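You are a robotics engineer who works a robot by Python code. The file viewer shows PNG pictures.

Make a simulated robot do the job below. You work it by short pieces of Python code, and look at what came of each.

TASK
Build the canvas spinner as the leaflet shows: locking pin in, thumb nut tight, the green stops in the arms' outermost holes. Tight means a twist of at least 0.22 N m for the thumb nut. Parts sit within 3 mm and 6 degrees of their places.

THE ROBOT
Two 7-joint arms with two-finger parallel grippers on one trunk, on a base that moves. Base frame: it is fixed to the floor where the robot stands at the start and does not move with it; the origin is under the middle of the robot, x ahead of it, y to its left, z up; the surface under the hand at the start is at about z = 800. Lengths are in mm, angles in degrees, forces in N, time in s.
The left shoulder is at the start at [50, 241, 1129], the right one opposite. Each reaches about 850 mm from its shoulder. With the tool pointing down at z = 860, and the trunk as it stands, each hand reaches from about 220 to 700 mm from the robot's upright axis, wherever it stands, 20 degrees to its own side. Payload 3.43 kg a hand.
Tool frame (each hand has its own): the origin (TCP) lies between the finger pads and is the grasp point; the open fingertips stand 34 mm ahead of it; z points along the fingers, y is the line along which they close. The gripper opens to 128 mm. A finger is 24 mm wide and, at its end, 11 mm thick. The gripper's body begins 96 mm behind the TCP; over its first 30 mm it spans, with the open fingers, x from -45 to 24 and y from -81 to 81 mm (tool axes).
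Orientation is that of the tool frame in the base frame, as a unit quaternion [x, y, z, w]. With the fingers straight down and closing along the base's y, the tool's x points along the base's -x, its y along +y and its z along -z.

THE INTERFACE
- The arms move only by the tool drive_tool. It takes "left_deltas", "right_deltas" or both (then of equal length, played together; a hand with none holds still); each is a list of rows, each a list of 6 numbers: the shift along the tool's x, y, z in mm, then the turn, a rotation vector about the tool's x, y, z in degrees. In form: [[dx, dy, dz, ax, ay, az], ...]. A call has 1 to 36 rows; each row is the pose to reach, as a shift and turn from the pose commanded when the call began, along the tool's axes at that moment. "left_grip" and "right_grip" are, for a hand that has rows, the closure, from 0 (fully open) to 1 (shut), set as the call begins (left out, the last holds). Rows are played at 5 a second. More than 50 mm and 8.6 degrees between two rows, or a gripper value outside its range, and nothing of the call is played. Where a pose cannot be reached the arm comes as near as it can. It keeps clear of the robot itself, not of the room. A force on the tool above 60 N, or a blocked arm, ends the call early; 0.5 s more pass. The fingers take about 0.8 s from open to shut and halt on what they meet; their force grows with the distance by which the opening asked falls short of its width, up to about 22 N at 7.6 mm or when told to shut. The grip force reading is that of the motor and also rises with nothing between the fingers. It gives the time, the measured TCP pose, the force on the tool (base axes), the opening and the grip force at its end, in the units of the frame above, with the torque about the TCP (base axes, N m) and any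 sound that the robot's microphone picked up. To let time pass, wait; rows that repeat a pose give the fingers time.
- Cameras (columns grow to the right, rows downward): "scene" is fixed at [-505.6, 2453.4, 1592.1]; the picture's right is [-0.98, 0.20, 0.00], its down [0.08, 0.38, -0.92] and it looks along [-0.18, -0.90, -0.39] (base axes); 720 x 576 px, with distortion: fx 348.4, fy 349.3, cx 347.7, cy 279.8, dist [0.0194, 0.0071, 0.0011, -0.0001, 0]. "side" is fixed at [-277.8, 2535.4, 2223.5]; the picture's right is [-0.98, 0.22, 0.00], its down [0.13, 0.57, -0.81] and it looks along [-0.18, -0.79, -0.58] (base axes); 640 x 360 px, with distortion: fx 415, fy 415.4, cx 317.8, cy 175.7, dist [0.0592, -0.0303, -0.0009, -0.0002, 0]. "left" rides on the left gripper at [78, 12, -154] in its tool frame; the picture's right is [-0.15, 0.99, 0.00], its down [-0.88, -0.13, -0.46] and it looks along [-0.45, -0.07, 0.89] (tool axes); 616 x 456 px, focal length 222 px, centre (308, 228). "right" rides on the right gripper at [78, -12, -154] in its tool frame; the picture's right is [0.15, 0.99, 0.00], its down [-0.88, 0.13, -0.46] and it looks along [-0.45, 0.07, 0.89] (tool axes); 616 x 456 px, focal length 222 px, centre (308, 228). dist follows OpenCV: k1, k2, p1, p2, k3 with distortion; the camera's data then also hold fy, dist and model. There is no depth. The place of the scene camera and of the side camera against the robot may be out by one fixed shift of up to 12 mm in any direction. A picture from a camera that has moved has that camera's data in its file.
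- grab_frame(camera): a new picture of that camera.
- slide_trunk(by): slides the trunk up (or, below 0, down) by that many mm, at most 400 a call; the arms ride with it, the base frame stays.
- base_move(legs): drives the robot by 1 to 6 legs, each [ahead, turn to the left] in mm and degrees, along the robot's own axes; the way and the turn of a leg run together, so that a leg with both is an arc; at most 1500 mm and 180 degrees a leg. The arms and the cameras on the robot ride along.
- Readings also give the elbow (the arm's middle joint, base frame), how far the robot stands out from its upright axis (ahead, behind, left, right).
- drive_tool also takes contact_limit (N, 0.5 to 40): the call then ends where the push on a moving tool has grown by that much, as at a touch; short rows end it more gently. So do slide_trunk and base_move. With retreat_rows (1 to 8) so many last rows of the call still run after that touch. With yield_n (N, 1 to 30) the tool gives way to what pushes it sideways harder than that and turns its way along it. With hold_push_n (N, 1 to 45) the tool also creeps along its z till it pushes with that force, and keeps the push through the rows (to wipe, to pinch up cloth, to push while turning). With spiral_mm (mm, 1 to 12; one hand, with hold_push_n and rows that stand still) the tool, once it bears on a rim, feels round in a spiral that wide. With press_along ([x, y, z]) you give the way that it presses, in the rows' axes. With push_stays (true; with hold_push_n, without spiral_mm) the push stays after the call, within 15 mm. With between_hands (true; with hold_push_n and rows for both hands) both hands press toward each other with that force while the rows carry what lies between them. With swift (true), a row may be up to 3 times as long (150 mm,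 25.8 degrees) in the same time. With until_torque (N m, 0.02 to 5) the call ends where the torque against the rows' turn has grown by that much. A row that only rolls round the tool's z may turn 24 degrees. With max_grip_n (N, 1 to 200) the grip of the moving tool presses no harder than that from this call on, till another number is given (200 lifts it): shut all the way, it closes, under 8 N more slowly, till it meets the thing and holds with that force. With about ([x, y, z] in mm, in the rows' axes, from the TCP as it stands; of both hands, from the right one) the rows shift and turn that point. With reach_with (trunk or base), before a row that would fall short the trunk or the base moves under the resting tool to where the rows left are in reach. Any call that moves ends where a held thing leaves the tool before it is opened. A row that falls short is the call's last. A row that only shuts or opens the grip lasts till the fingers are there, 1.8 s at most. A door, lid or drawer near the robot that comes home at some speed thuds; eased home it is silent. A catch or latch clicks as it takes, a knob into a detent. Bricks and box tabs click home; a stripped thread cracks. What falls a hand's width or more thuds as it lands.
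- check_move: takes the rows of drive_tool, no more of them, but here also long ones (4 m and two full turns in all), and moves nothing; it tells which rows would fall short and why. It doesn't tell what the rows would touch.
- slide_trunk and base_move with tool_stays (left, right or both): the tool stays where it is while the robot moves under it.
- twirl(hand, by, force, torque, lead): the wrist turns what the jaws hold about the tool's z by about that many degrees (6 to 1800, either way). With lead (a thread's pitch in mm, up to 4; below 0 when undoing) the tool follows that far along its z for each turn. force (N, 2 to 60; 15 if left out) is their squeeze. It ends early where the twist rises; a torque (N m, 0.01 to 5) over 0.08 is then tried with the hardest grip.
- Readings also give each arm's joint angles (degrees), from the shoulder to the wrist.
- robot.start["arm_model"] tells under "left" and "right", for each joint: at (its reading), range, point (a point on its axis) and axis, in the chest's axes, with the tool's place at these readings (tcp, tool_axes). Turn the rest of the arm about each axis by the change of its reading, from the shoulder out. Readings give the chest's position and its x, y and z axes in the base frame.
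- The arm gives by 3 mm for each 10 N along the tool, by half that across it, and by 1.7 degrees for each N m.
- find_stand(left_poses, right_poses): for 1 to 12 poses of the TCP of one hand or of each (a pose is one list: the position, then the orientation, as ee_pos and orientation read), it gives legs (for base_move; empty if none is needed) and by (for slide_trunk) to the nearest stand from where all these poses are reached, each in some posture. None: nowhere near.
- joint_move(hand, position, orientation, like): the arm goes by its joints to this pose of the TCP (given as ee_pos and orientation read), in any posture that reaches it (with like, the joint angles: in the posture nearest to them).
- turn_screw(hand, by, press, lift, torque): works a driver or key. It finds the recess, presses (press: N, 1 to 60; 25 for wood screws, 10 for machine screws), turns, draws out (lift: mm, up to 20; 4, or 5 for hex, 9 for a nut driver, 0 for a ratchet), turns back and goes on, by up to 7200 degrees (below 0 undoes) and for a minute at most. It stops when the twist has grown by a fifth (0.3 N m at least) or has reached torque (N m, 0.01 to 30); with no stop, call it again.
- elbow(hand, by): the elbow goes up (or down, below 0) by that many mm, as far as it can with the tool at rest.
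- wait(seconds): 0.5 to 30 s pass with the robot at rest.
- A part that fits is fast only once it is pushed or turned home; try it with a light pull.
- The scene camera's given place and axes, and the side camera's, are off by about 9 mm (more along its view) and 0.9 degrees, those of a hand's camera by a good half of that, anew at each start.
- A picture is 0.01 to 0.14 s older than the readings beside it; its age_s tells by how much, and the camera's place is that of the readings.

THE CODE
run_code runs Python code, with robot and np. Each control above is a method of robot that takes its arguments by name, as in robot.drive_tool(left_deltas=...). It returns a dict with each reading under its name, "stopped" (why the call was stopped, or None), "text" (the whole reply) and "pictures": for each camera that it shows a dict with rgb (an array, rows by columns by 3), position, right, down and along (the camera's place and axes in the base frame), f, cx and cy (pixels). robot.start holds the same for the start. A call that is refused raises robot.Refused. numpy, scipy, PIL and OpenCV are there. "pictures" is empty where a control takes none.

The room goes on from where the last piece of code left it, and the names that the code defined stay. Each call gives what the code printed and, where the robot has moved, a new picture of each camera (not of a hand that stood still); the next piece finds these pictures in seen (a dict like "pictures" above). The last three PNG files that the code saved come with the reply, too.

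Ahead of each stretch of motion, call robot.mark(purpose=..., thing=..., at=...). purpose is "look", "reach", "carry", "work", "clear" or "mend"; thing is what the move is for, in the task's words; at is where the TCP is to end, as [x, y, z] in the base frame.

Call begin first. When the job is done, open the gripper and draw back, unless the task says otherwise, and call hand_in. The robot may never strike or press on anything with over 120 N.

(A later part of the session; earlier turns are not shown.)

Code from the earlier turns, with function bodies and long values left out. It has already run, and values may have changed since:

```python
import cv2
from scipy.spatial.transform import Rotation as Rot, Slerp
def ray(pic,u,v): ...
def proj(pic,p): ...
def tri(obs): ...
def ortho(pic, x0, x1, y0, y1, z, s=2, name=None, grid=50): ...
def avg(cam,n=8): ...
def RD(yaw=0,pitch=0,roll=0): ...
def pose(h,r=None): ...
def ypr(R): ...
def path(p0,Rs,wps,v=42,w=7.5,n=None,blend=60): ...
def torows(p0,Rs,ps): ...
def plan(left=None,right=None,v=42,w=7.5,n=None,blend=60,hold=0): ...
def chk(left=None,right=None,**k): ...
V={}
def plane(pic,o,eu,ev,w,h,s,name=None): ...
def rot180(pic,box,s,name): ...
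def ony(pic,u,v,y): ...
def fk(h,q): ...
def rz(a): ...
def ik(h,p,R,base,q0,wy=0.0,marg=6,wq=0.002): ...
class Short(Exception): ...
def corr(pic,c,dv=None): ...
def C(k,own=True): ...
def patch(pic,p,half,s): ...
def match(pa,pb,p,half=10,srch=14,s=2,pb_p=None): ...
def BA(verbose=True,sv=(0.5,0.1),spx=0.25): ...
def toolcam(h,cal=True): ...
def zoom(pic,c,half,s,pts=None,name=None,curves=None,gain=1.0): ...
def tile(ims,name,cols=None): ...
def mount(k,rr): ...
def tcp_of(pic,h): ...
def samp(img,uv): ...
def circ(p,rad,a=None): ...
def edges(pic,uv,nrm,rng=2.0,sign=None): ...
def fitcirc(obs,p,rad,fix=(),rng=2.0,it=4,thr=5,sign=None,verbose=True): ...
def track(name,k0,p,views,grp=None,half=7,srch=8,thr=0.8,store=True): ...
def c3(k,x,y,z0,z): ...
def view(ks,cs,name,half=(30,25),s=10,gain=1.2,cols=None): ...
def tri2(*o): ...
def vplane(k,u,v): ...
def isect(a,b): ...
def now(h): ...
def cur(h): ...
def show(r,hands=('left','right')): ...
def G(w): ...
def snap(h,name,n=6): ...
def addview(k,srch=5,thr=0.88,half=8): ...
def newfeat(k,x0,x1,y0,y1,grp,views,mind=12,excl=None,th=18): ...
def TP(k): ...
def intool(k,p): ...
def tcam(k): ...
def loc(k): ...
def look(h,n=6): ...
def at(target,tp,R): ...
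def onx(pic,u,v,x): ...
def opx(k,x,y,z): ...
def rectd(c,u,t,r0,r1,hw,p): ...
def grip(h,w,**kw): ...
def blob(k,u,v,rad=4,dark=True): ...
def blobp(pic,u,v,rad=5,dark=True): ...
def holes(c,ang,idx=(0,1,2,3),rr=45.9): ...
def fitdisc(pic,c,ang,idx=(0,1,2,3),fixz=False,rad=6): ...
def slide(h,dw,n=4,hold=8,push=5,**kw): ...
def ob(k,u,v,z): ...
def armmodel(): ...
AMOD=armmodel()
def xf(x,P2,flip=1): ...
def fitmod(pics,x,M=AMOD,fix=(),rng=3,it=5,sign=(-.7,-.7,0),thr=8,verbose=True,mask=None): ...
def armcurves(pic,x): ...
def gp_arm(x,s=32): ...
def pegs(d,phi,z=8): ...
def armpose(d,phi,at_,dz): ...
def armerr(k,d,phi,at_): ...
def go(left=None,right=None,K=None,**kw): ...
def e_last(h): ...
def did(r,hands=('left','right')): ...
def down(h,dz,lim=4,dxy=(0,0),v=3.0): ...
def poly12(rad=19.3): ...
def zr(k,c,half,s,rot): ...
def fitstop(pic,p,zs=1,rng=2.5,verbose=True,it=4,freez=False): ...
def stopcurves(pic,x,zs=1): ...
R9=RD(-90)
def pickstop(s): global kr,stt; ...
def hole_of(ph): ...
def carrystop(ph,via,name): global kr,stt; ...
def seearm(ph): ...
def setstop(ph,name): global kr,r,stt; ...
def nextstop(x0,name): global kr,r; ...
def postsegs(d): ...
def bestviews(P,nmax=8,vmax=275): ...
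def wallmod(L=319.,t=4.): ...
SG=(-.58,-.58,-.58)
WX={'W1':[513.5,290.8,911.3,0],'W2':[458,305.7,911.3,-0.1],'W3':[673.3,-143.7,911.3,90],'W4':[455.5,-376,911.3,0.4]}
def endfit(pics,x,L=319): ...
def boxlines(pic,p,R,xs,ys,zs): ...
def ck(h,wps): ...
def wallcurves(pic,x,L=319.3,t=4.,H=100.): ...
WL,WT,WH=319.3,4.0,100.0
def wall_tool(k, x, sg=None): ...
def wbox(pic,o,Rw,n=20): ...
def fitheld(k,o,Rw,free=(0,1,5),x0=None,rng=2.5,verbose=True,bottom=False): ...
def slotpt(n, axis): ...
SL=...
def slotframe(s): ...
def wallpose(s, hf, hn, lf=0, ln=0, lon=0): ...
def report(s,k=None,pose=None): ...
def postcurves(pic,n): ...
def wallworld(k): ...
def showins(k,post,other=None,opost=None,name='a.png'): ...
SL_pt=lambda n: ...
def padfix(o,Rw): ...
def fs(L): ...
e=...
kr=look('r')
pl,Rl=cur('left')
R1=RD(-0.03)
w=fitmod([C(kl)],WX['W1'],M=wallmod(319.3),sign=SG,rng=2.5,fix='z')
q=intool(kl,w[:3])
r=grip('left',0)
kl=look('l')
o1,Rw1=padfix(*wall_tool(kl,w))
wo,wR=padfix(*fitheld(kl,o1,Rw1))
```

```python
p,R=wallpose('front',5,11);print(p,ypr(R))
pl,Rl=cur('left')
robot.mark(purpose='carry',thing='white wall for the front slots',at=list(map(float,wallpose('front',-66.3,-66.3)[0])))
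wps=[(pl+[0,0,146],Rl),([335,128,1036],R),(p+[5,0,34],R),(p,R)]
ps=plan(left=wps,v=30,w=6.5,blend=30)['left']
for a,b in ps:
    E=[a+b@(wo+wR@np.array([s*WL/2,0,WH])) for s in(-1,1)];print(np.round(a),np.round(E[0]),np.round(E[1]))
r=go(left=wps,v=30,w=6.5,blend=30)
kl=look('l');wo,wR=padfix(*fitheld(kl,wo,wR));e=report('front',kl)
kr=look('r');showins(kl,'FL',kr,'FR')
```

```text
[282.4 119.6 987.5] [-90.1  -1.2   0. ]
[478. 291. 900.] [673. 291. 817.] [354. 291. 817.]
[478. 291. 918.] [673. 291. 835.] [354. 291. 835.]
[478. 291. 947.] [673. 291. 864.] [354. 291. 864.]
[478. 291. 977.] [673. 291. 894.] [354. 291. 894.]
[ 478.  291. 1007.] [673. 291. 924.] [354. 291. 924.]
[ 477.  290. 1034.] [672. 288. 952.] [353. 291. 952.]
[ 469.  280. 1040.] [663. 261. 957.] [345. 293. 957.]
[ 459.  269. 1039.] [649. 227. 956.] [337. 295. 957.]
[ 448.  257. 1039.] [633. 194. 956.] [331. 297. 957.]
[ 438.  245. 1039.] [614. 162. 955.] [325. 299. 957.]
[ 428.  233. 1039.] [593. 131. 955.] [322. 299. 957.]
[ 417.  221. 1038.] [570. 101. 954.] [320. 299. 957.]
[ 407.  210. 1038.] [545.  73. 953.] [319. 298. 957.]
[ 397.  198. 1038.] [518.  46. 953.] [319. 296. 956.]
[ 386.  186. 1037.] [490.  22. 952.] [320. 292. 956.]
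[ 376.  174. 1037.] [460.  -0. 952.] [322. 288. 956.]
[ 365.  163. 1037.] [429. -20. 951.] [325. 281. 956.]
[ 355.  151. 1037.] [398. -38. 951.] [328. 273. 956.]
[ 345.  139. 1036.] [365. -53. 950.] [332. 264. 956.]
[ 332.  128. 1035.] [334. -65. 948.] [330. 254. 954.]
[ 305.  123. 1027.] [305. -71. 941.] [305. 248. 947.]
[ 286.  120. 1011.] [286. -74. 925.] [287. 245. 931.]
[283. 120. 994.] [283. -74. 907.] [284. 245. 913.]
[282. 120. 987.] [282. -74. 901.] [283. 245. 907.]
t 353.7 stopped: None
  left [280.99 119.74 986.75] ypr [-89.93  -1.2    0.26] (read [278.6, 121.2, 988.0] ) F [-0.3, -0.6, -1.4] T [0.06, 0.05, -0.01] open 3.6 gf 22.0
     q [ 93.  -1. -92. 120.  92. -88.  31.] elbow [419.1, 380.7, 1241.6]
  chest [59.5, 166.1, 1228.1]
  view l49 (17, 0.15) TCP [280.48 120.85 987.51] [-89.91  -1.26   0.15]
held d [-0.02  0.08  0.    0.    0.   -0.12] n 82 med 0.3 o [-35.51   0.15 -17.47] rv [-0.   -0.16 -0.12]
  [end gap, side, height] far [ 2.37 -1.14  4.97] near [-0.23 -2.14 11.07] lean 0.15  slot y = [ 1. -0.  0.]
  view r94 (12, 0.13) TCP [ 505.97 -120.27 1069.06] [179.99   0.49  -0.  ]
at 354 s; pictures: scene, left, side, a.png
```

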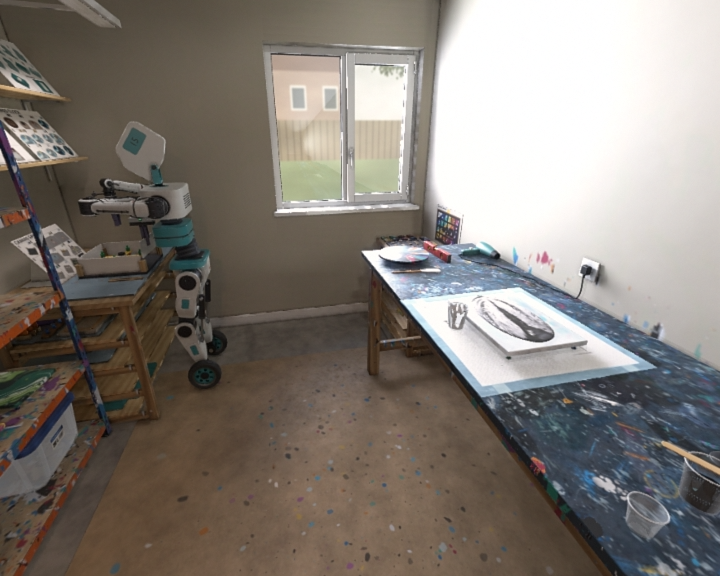

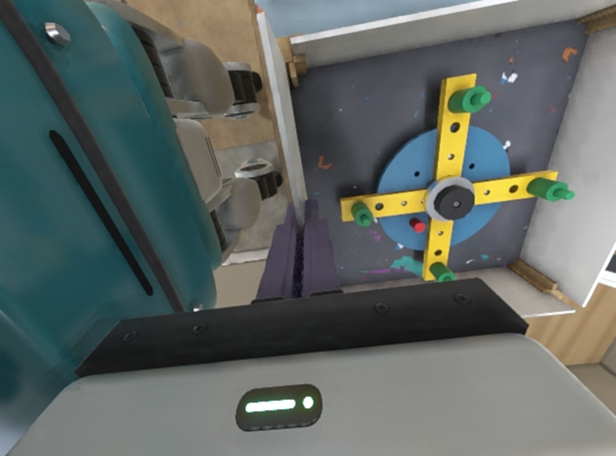

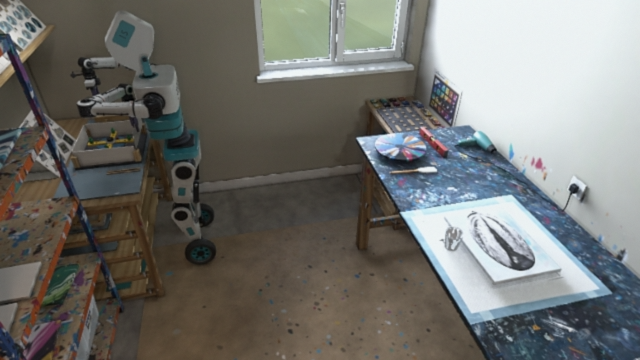

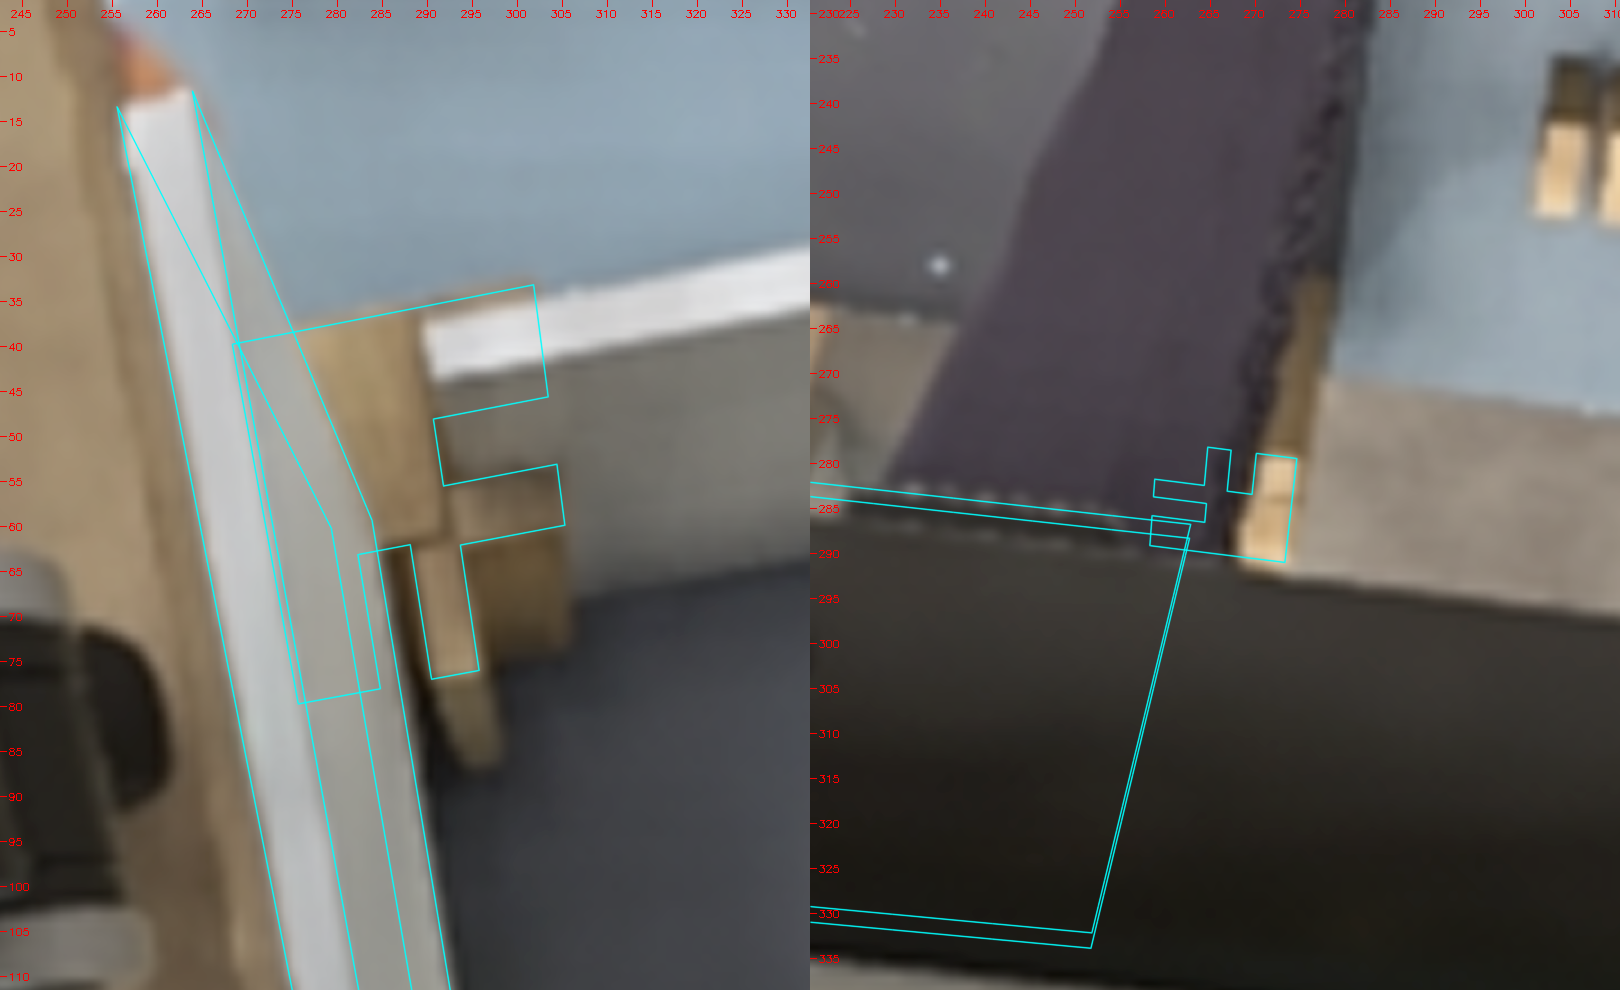

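```python
robot.mark(purpose='work',thing='white wall for the front slots',at=list(map(float,wallpose('front',-66.3,-66.3)[0])))
r=go(left=[wallpose('front',2.5,9),wallpose('front',-4,2.5)],v=2.5,blend=0,contact_limit=3,comp=False)
kl=look('l');e=report('front',kl)
showins(kl,'FL')
```

```text
t 355.3 stopped: None
  left [282.22 119.24 977.93] ypr [-90.25  -1.29   0.32] (read [281.7, 119.7, 979.6] ) F [-0.3, 0.4, -0.9] T [0.01, -0.03, 0.05] open 3.6 gf 21.7
     q [ 92.  -2. -94. 120.  90. -87.  31.] elbow [419.9, 381.3, 1239.5]
  chest [59.5, 166.1, 1228.1]
  view l50 (16, 0.1) TCP [282.33 119.05 977.91] [-90.33  -1.22   0.28]
  [end gap, side, height] far [ 0.51 -0.51 -4.51] near [1.62 0.82 1.39] lean 0.29  slot y = [ 1. -0.  0.]
at 355 s; pictures: scene, left, side, a.png
```

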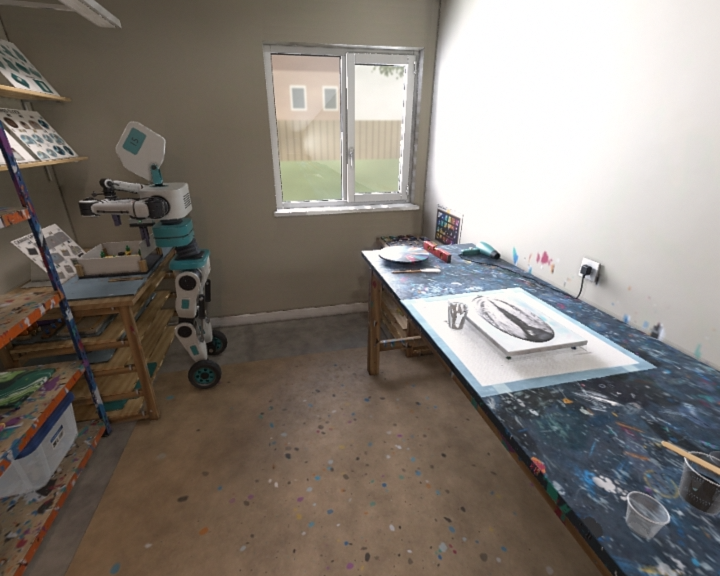

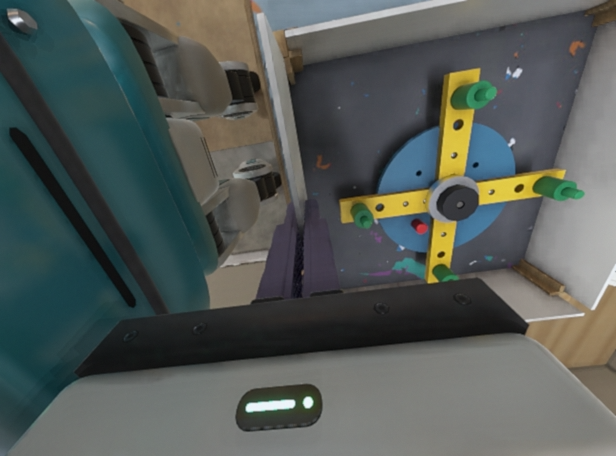

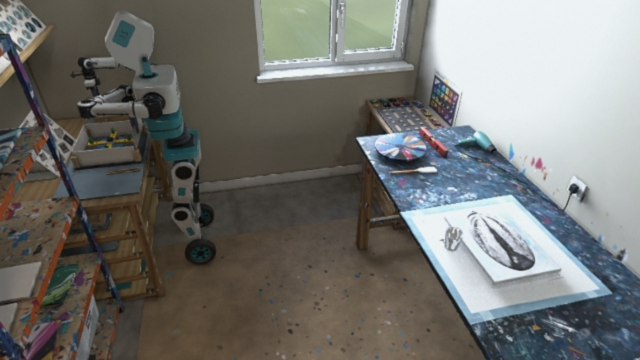

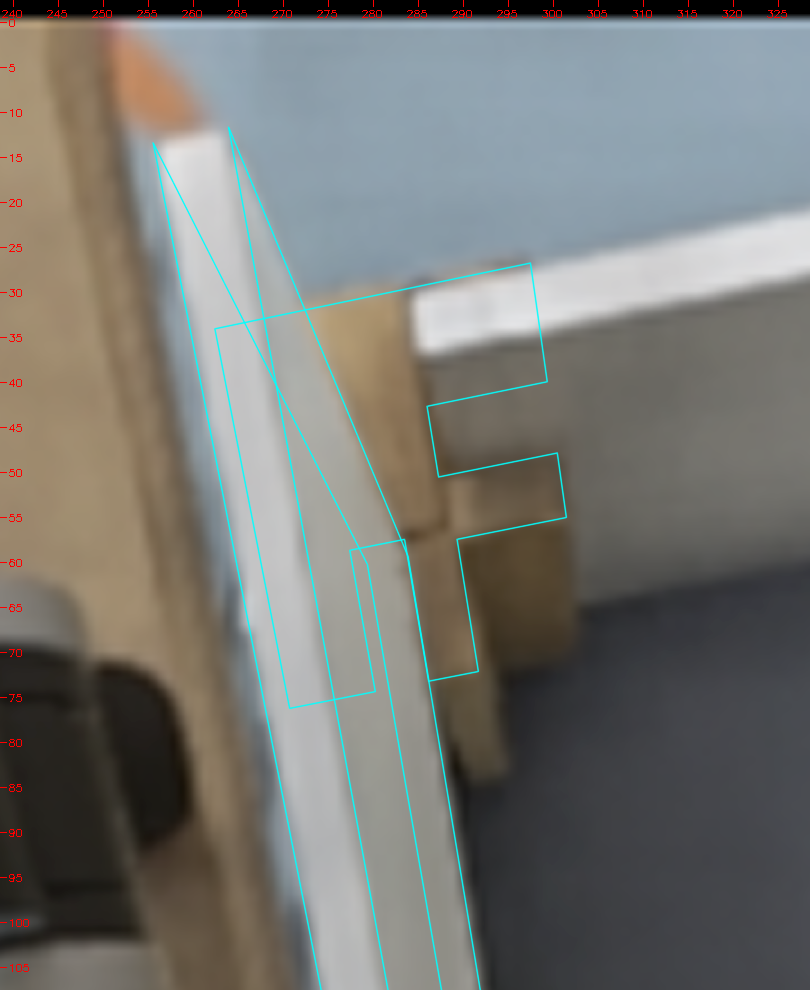

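```python
r=go(left=[wallpose('front',-5,1.0,ln=0),wallpose('front',-9,-4,ln=0)],v=2.0,blend=0,contact_limit=3,comp=False)
kl=look('l');e=report('front',kl)
if not r['stopped'] and e['near'][2]<-2 and e['far'][2]<-4 and r['left_ft_force'][2]<1:
    r=go(left=[wallpose('front',-24,-24),wallpose('front',-67.2,-67.2)],v=5,blend=5,contact_limit=5,comp=False)
    kl=look('l');e=report('front',kl)
showins(kl,'FL')
```

```text
t 356.5 stopped: None
  left [282.18 119.54 972.37] ypr [-90.26  -0.96  -0.25] (read [282.5, 119.4, 974.0] ) F [0.9, 0.3, -2.3] T [0.07, 0.0, 0.06] open 3.6 gf 22.0
     q [ 91.  -1. -94. 120.  90. -86.  30.] elbow [419.1, 382.9, 1235.5]
  chest [59.6, 166.2, 1228.1]
  view l51 (17, 0.17) TCP [282.54 119.49 973.06] [-90.23  -0.88  -0.25]
  [end gap, side, height] far [ 0.45 -0.74 -8.2 ] near [ 1.66  0.06 -4.21] lean -0.24  slot y = [ 1. -0.  0.]
t 359.8 stopped: None
  left [281.13 119.83 913.24] ypr [-89.96  -0.24   0.22] (read [281.6, 120.4, 912.7] ) F [-0.4, 0.5, -1.2] T [-0.04, 0.0, 0.03] open 3.6 gf 21.7
     q [  87.   -2. -103.  119.   81.  -80.   31.] elbow [417.5, 379.9, 1205.3]
  chest [60.4, 166.5, 1222.9]
  view l52 (8, 0.12) TCP [281.88 120.14 912.63] [-90.04  -0.27   0.24]
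  [end gap, side, height] far [  0.2   -0.05 -66.58] near [  1.87  -0.31 -65.95] lean 0.24  slot y = [ 1. -0.  0.]
at 360 s; pictures: scene, left, side, a.png
```

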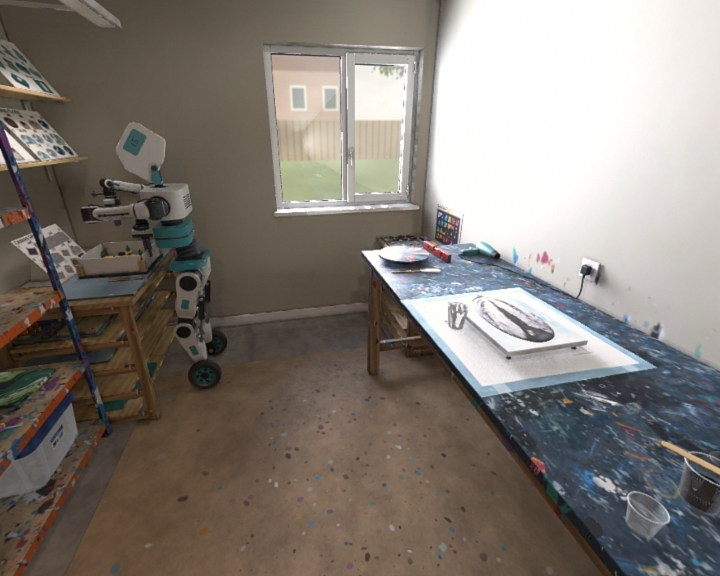

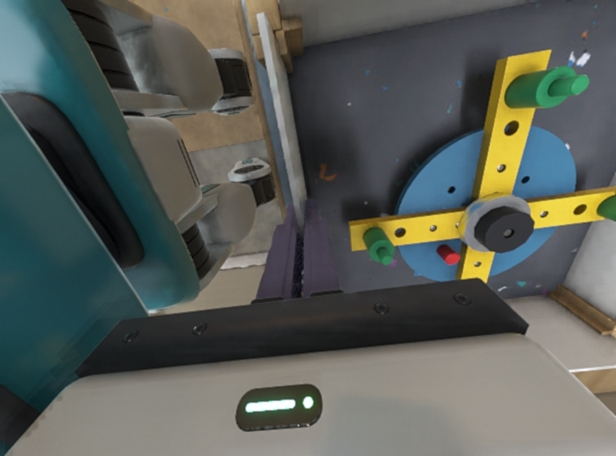

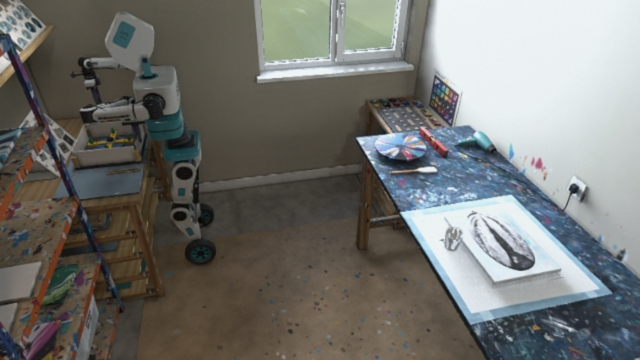

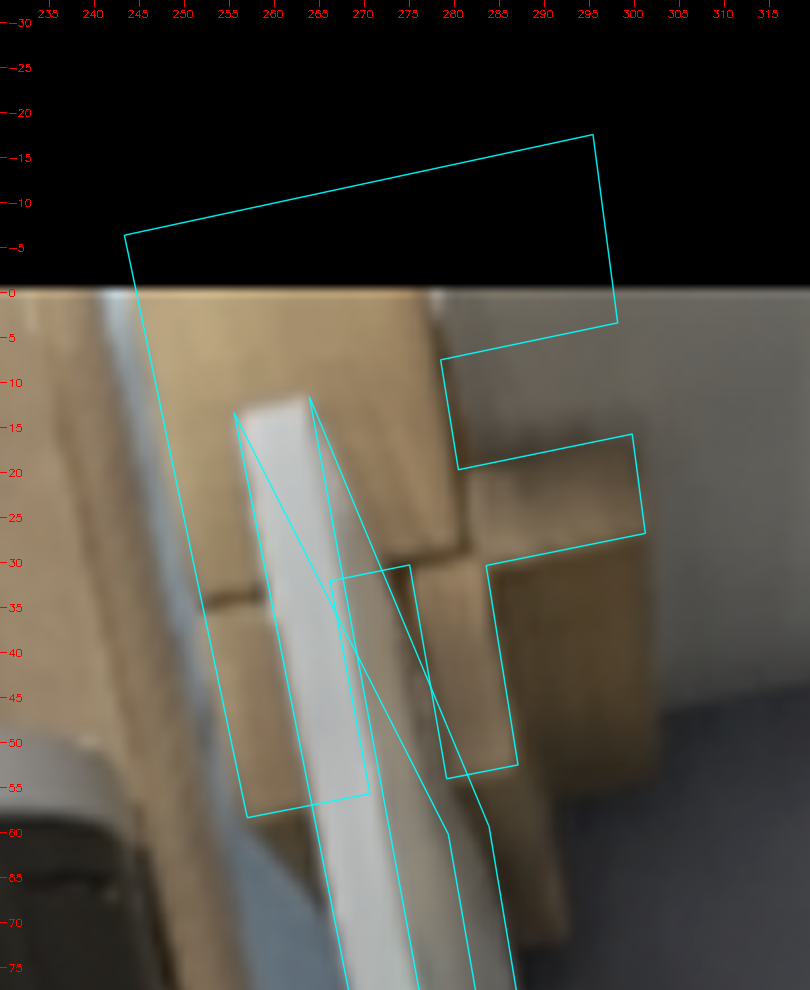

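```python
pl,Rl=cur('left')
robot.mark(purpose='clear',thing='white wall for the front slots',at=[385,150,1125])
r=go(left=[(pl+[0,0,84],Rl),([385,150,1125],R9)],pre=1,left_grip=G(34),blend=40,v=36)
kl=look('l');kr=look('r')
tile([cv2.resize(V[kl]['rgb'],None,fx=1.6,fy=1.6,interpolation=cv2.INTER_CUBIC),cv2.resize(V[kr]['rgb'],None,fx=1.6,fy=1.6,interpolation=cv2.INTER_CUBIC)],'a.png')
```

```text
t 362.7 stopped: None
  left [ 385.09  148.76 1125.75] ypr [-89.99  -0.02   0.1 ] (read [385.5, 148.2, 1125.2] ) F [0.0, -0.1, -0.5] T [-0.01, 0.01, -0.03] open 33.6 gf 0.0
     q [ 104.   10.  -78.  105.  107. -100.    8.] elbow [407.2, 442.2, 1304.8]
  chest [58.7, 165.7, 1225.9]
  view l53 (9, 0.09) TCP [ 384.99  148.61 1125.42] [-90.01   0.     0.07]
  view r95 (9, 0.14) TCP [ 505.9  -120.35 1069.07] [179.97   0.53   0.01]
at 363 s; pictures: scene, left, side, a.png
```

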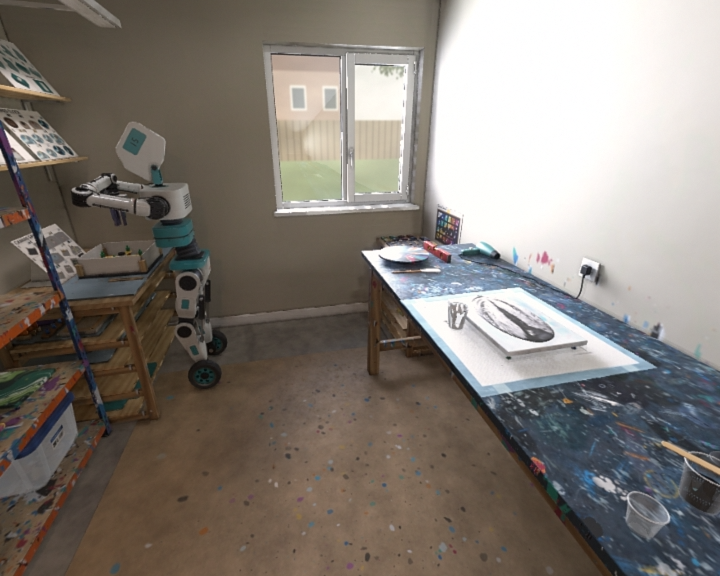

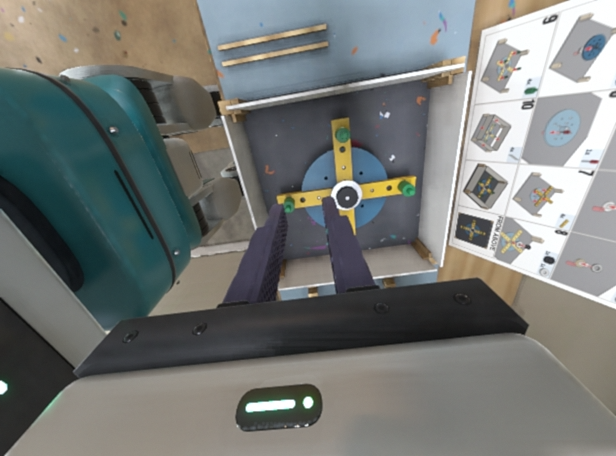

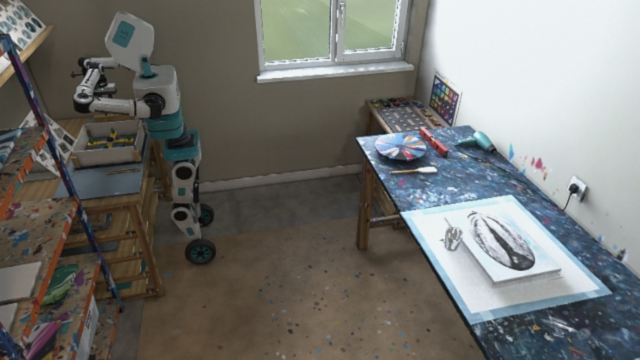

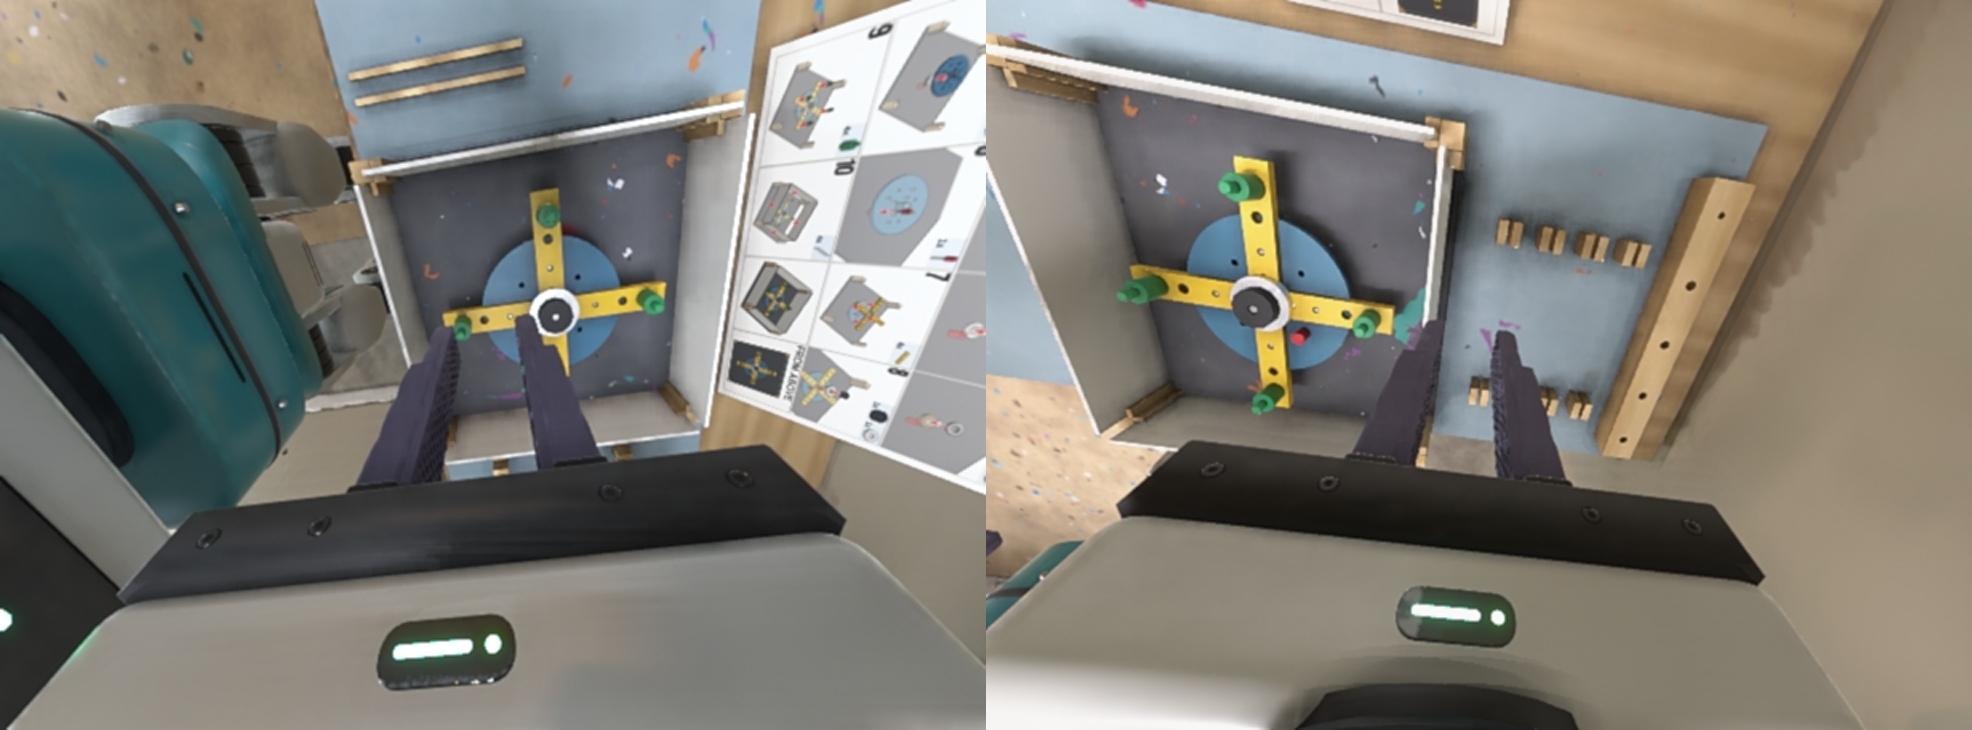

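```python
pics=[C(kl),C(kr)]
ideal={}
for s in SL:
    c,Rs,L=slotframe(s);x0=np.array([c[0],c[1],929.8,np.degrees(np.arctan2(Rs[1,0],Rs[0,0]))]);ideal[s]=x0
    print(s,np.round(x0,1),end=' -> ');fitmod(pics,x0,M=wallmod(319.3),sign=SG,rng=1.5,fix=('y' if s in('front',) else '')+('x' if s in ('right',) else ''))
cl=[[],[]]
for ph in (0,90,180,270):
    a=np.radians(ph);x0=[450.2+26*np.cos(a),85.5+26*np.sin(a),881.5,ph-0.5]
    print(ph,end=' ');x=fitmod(pics if ph!=270 else pics[1:],x0,fix='z',mask=AMOD[:,0]>10,rng=1.5)
    h=np.array([450.2+106*np.cos(a),85.5+106*np.sin(a),881.5])
    for i,pc in enumerate(pics): cl[i]+=stopcurves(pc,h,1)
for i,pc in enumerate(pics):
    for s in SL: cl[i]+=wallcurves(pc,ideal[s])[:1]
zoom(pics[0],(345,175),(140,125),6,curves=cl[0],name='a.png');zoom(pics[1],(160,170),(160,150),6,curves=cl[1],name='b.png')
tile([zoom(C('r74'),(370,170),(45,55),9),zoom(C('r74'),(410,50),(55,55),9)],'c.png')
```

```text
back [618.   85.3 929.8  90. ] -> model [618.59  84.12 929.93  89.92] n 186 med 0.23
right [450.  -82.3 929.8  -0.1] -> model [450.02 -81.82 930.    -0.23] n 133 med 0.29
left [ 450.3  253.2  929.8 -180. ] -> model [ 449.94  252.75  929.48 -180.03] n 172 med 0.1
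front [282.4  85.6 929.8  89.9] -> model [281.94  85.57 930.08  89.87] n 87 med 0.19
0 model [476.56  84.58 881.5   -0.57] n 274 med 0.21
90 model [451.2  111.03 881.5   89.86] n 259 med 0.3
180 model [423.58  85.81 881.5  179.29] n 243 med 0.2
270 model [450.38  59.13 881.5  269.41] n 137 med 0.2
at 363 s; pictures: a.png, b.png, c.png
```

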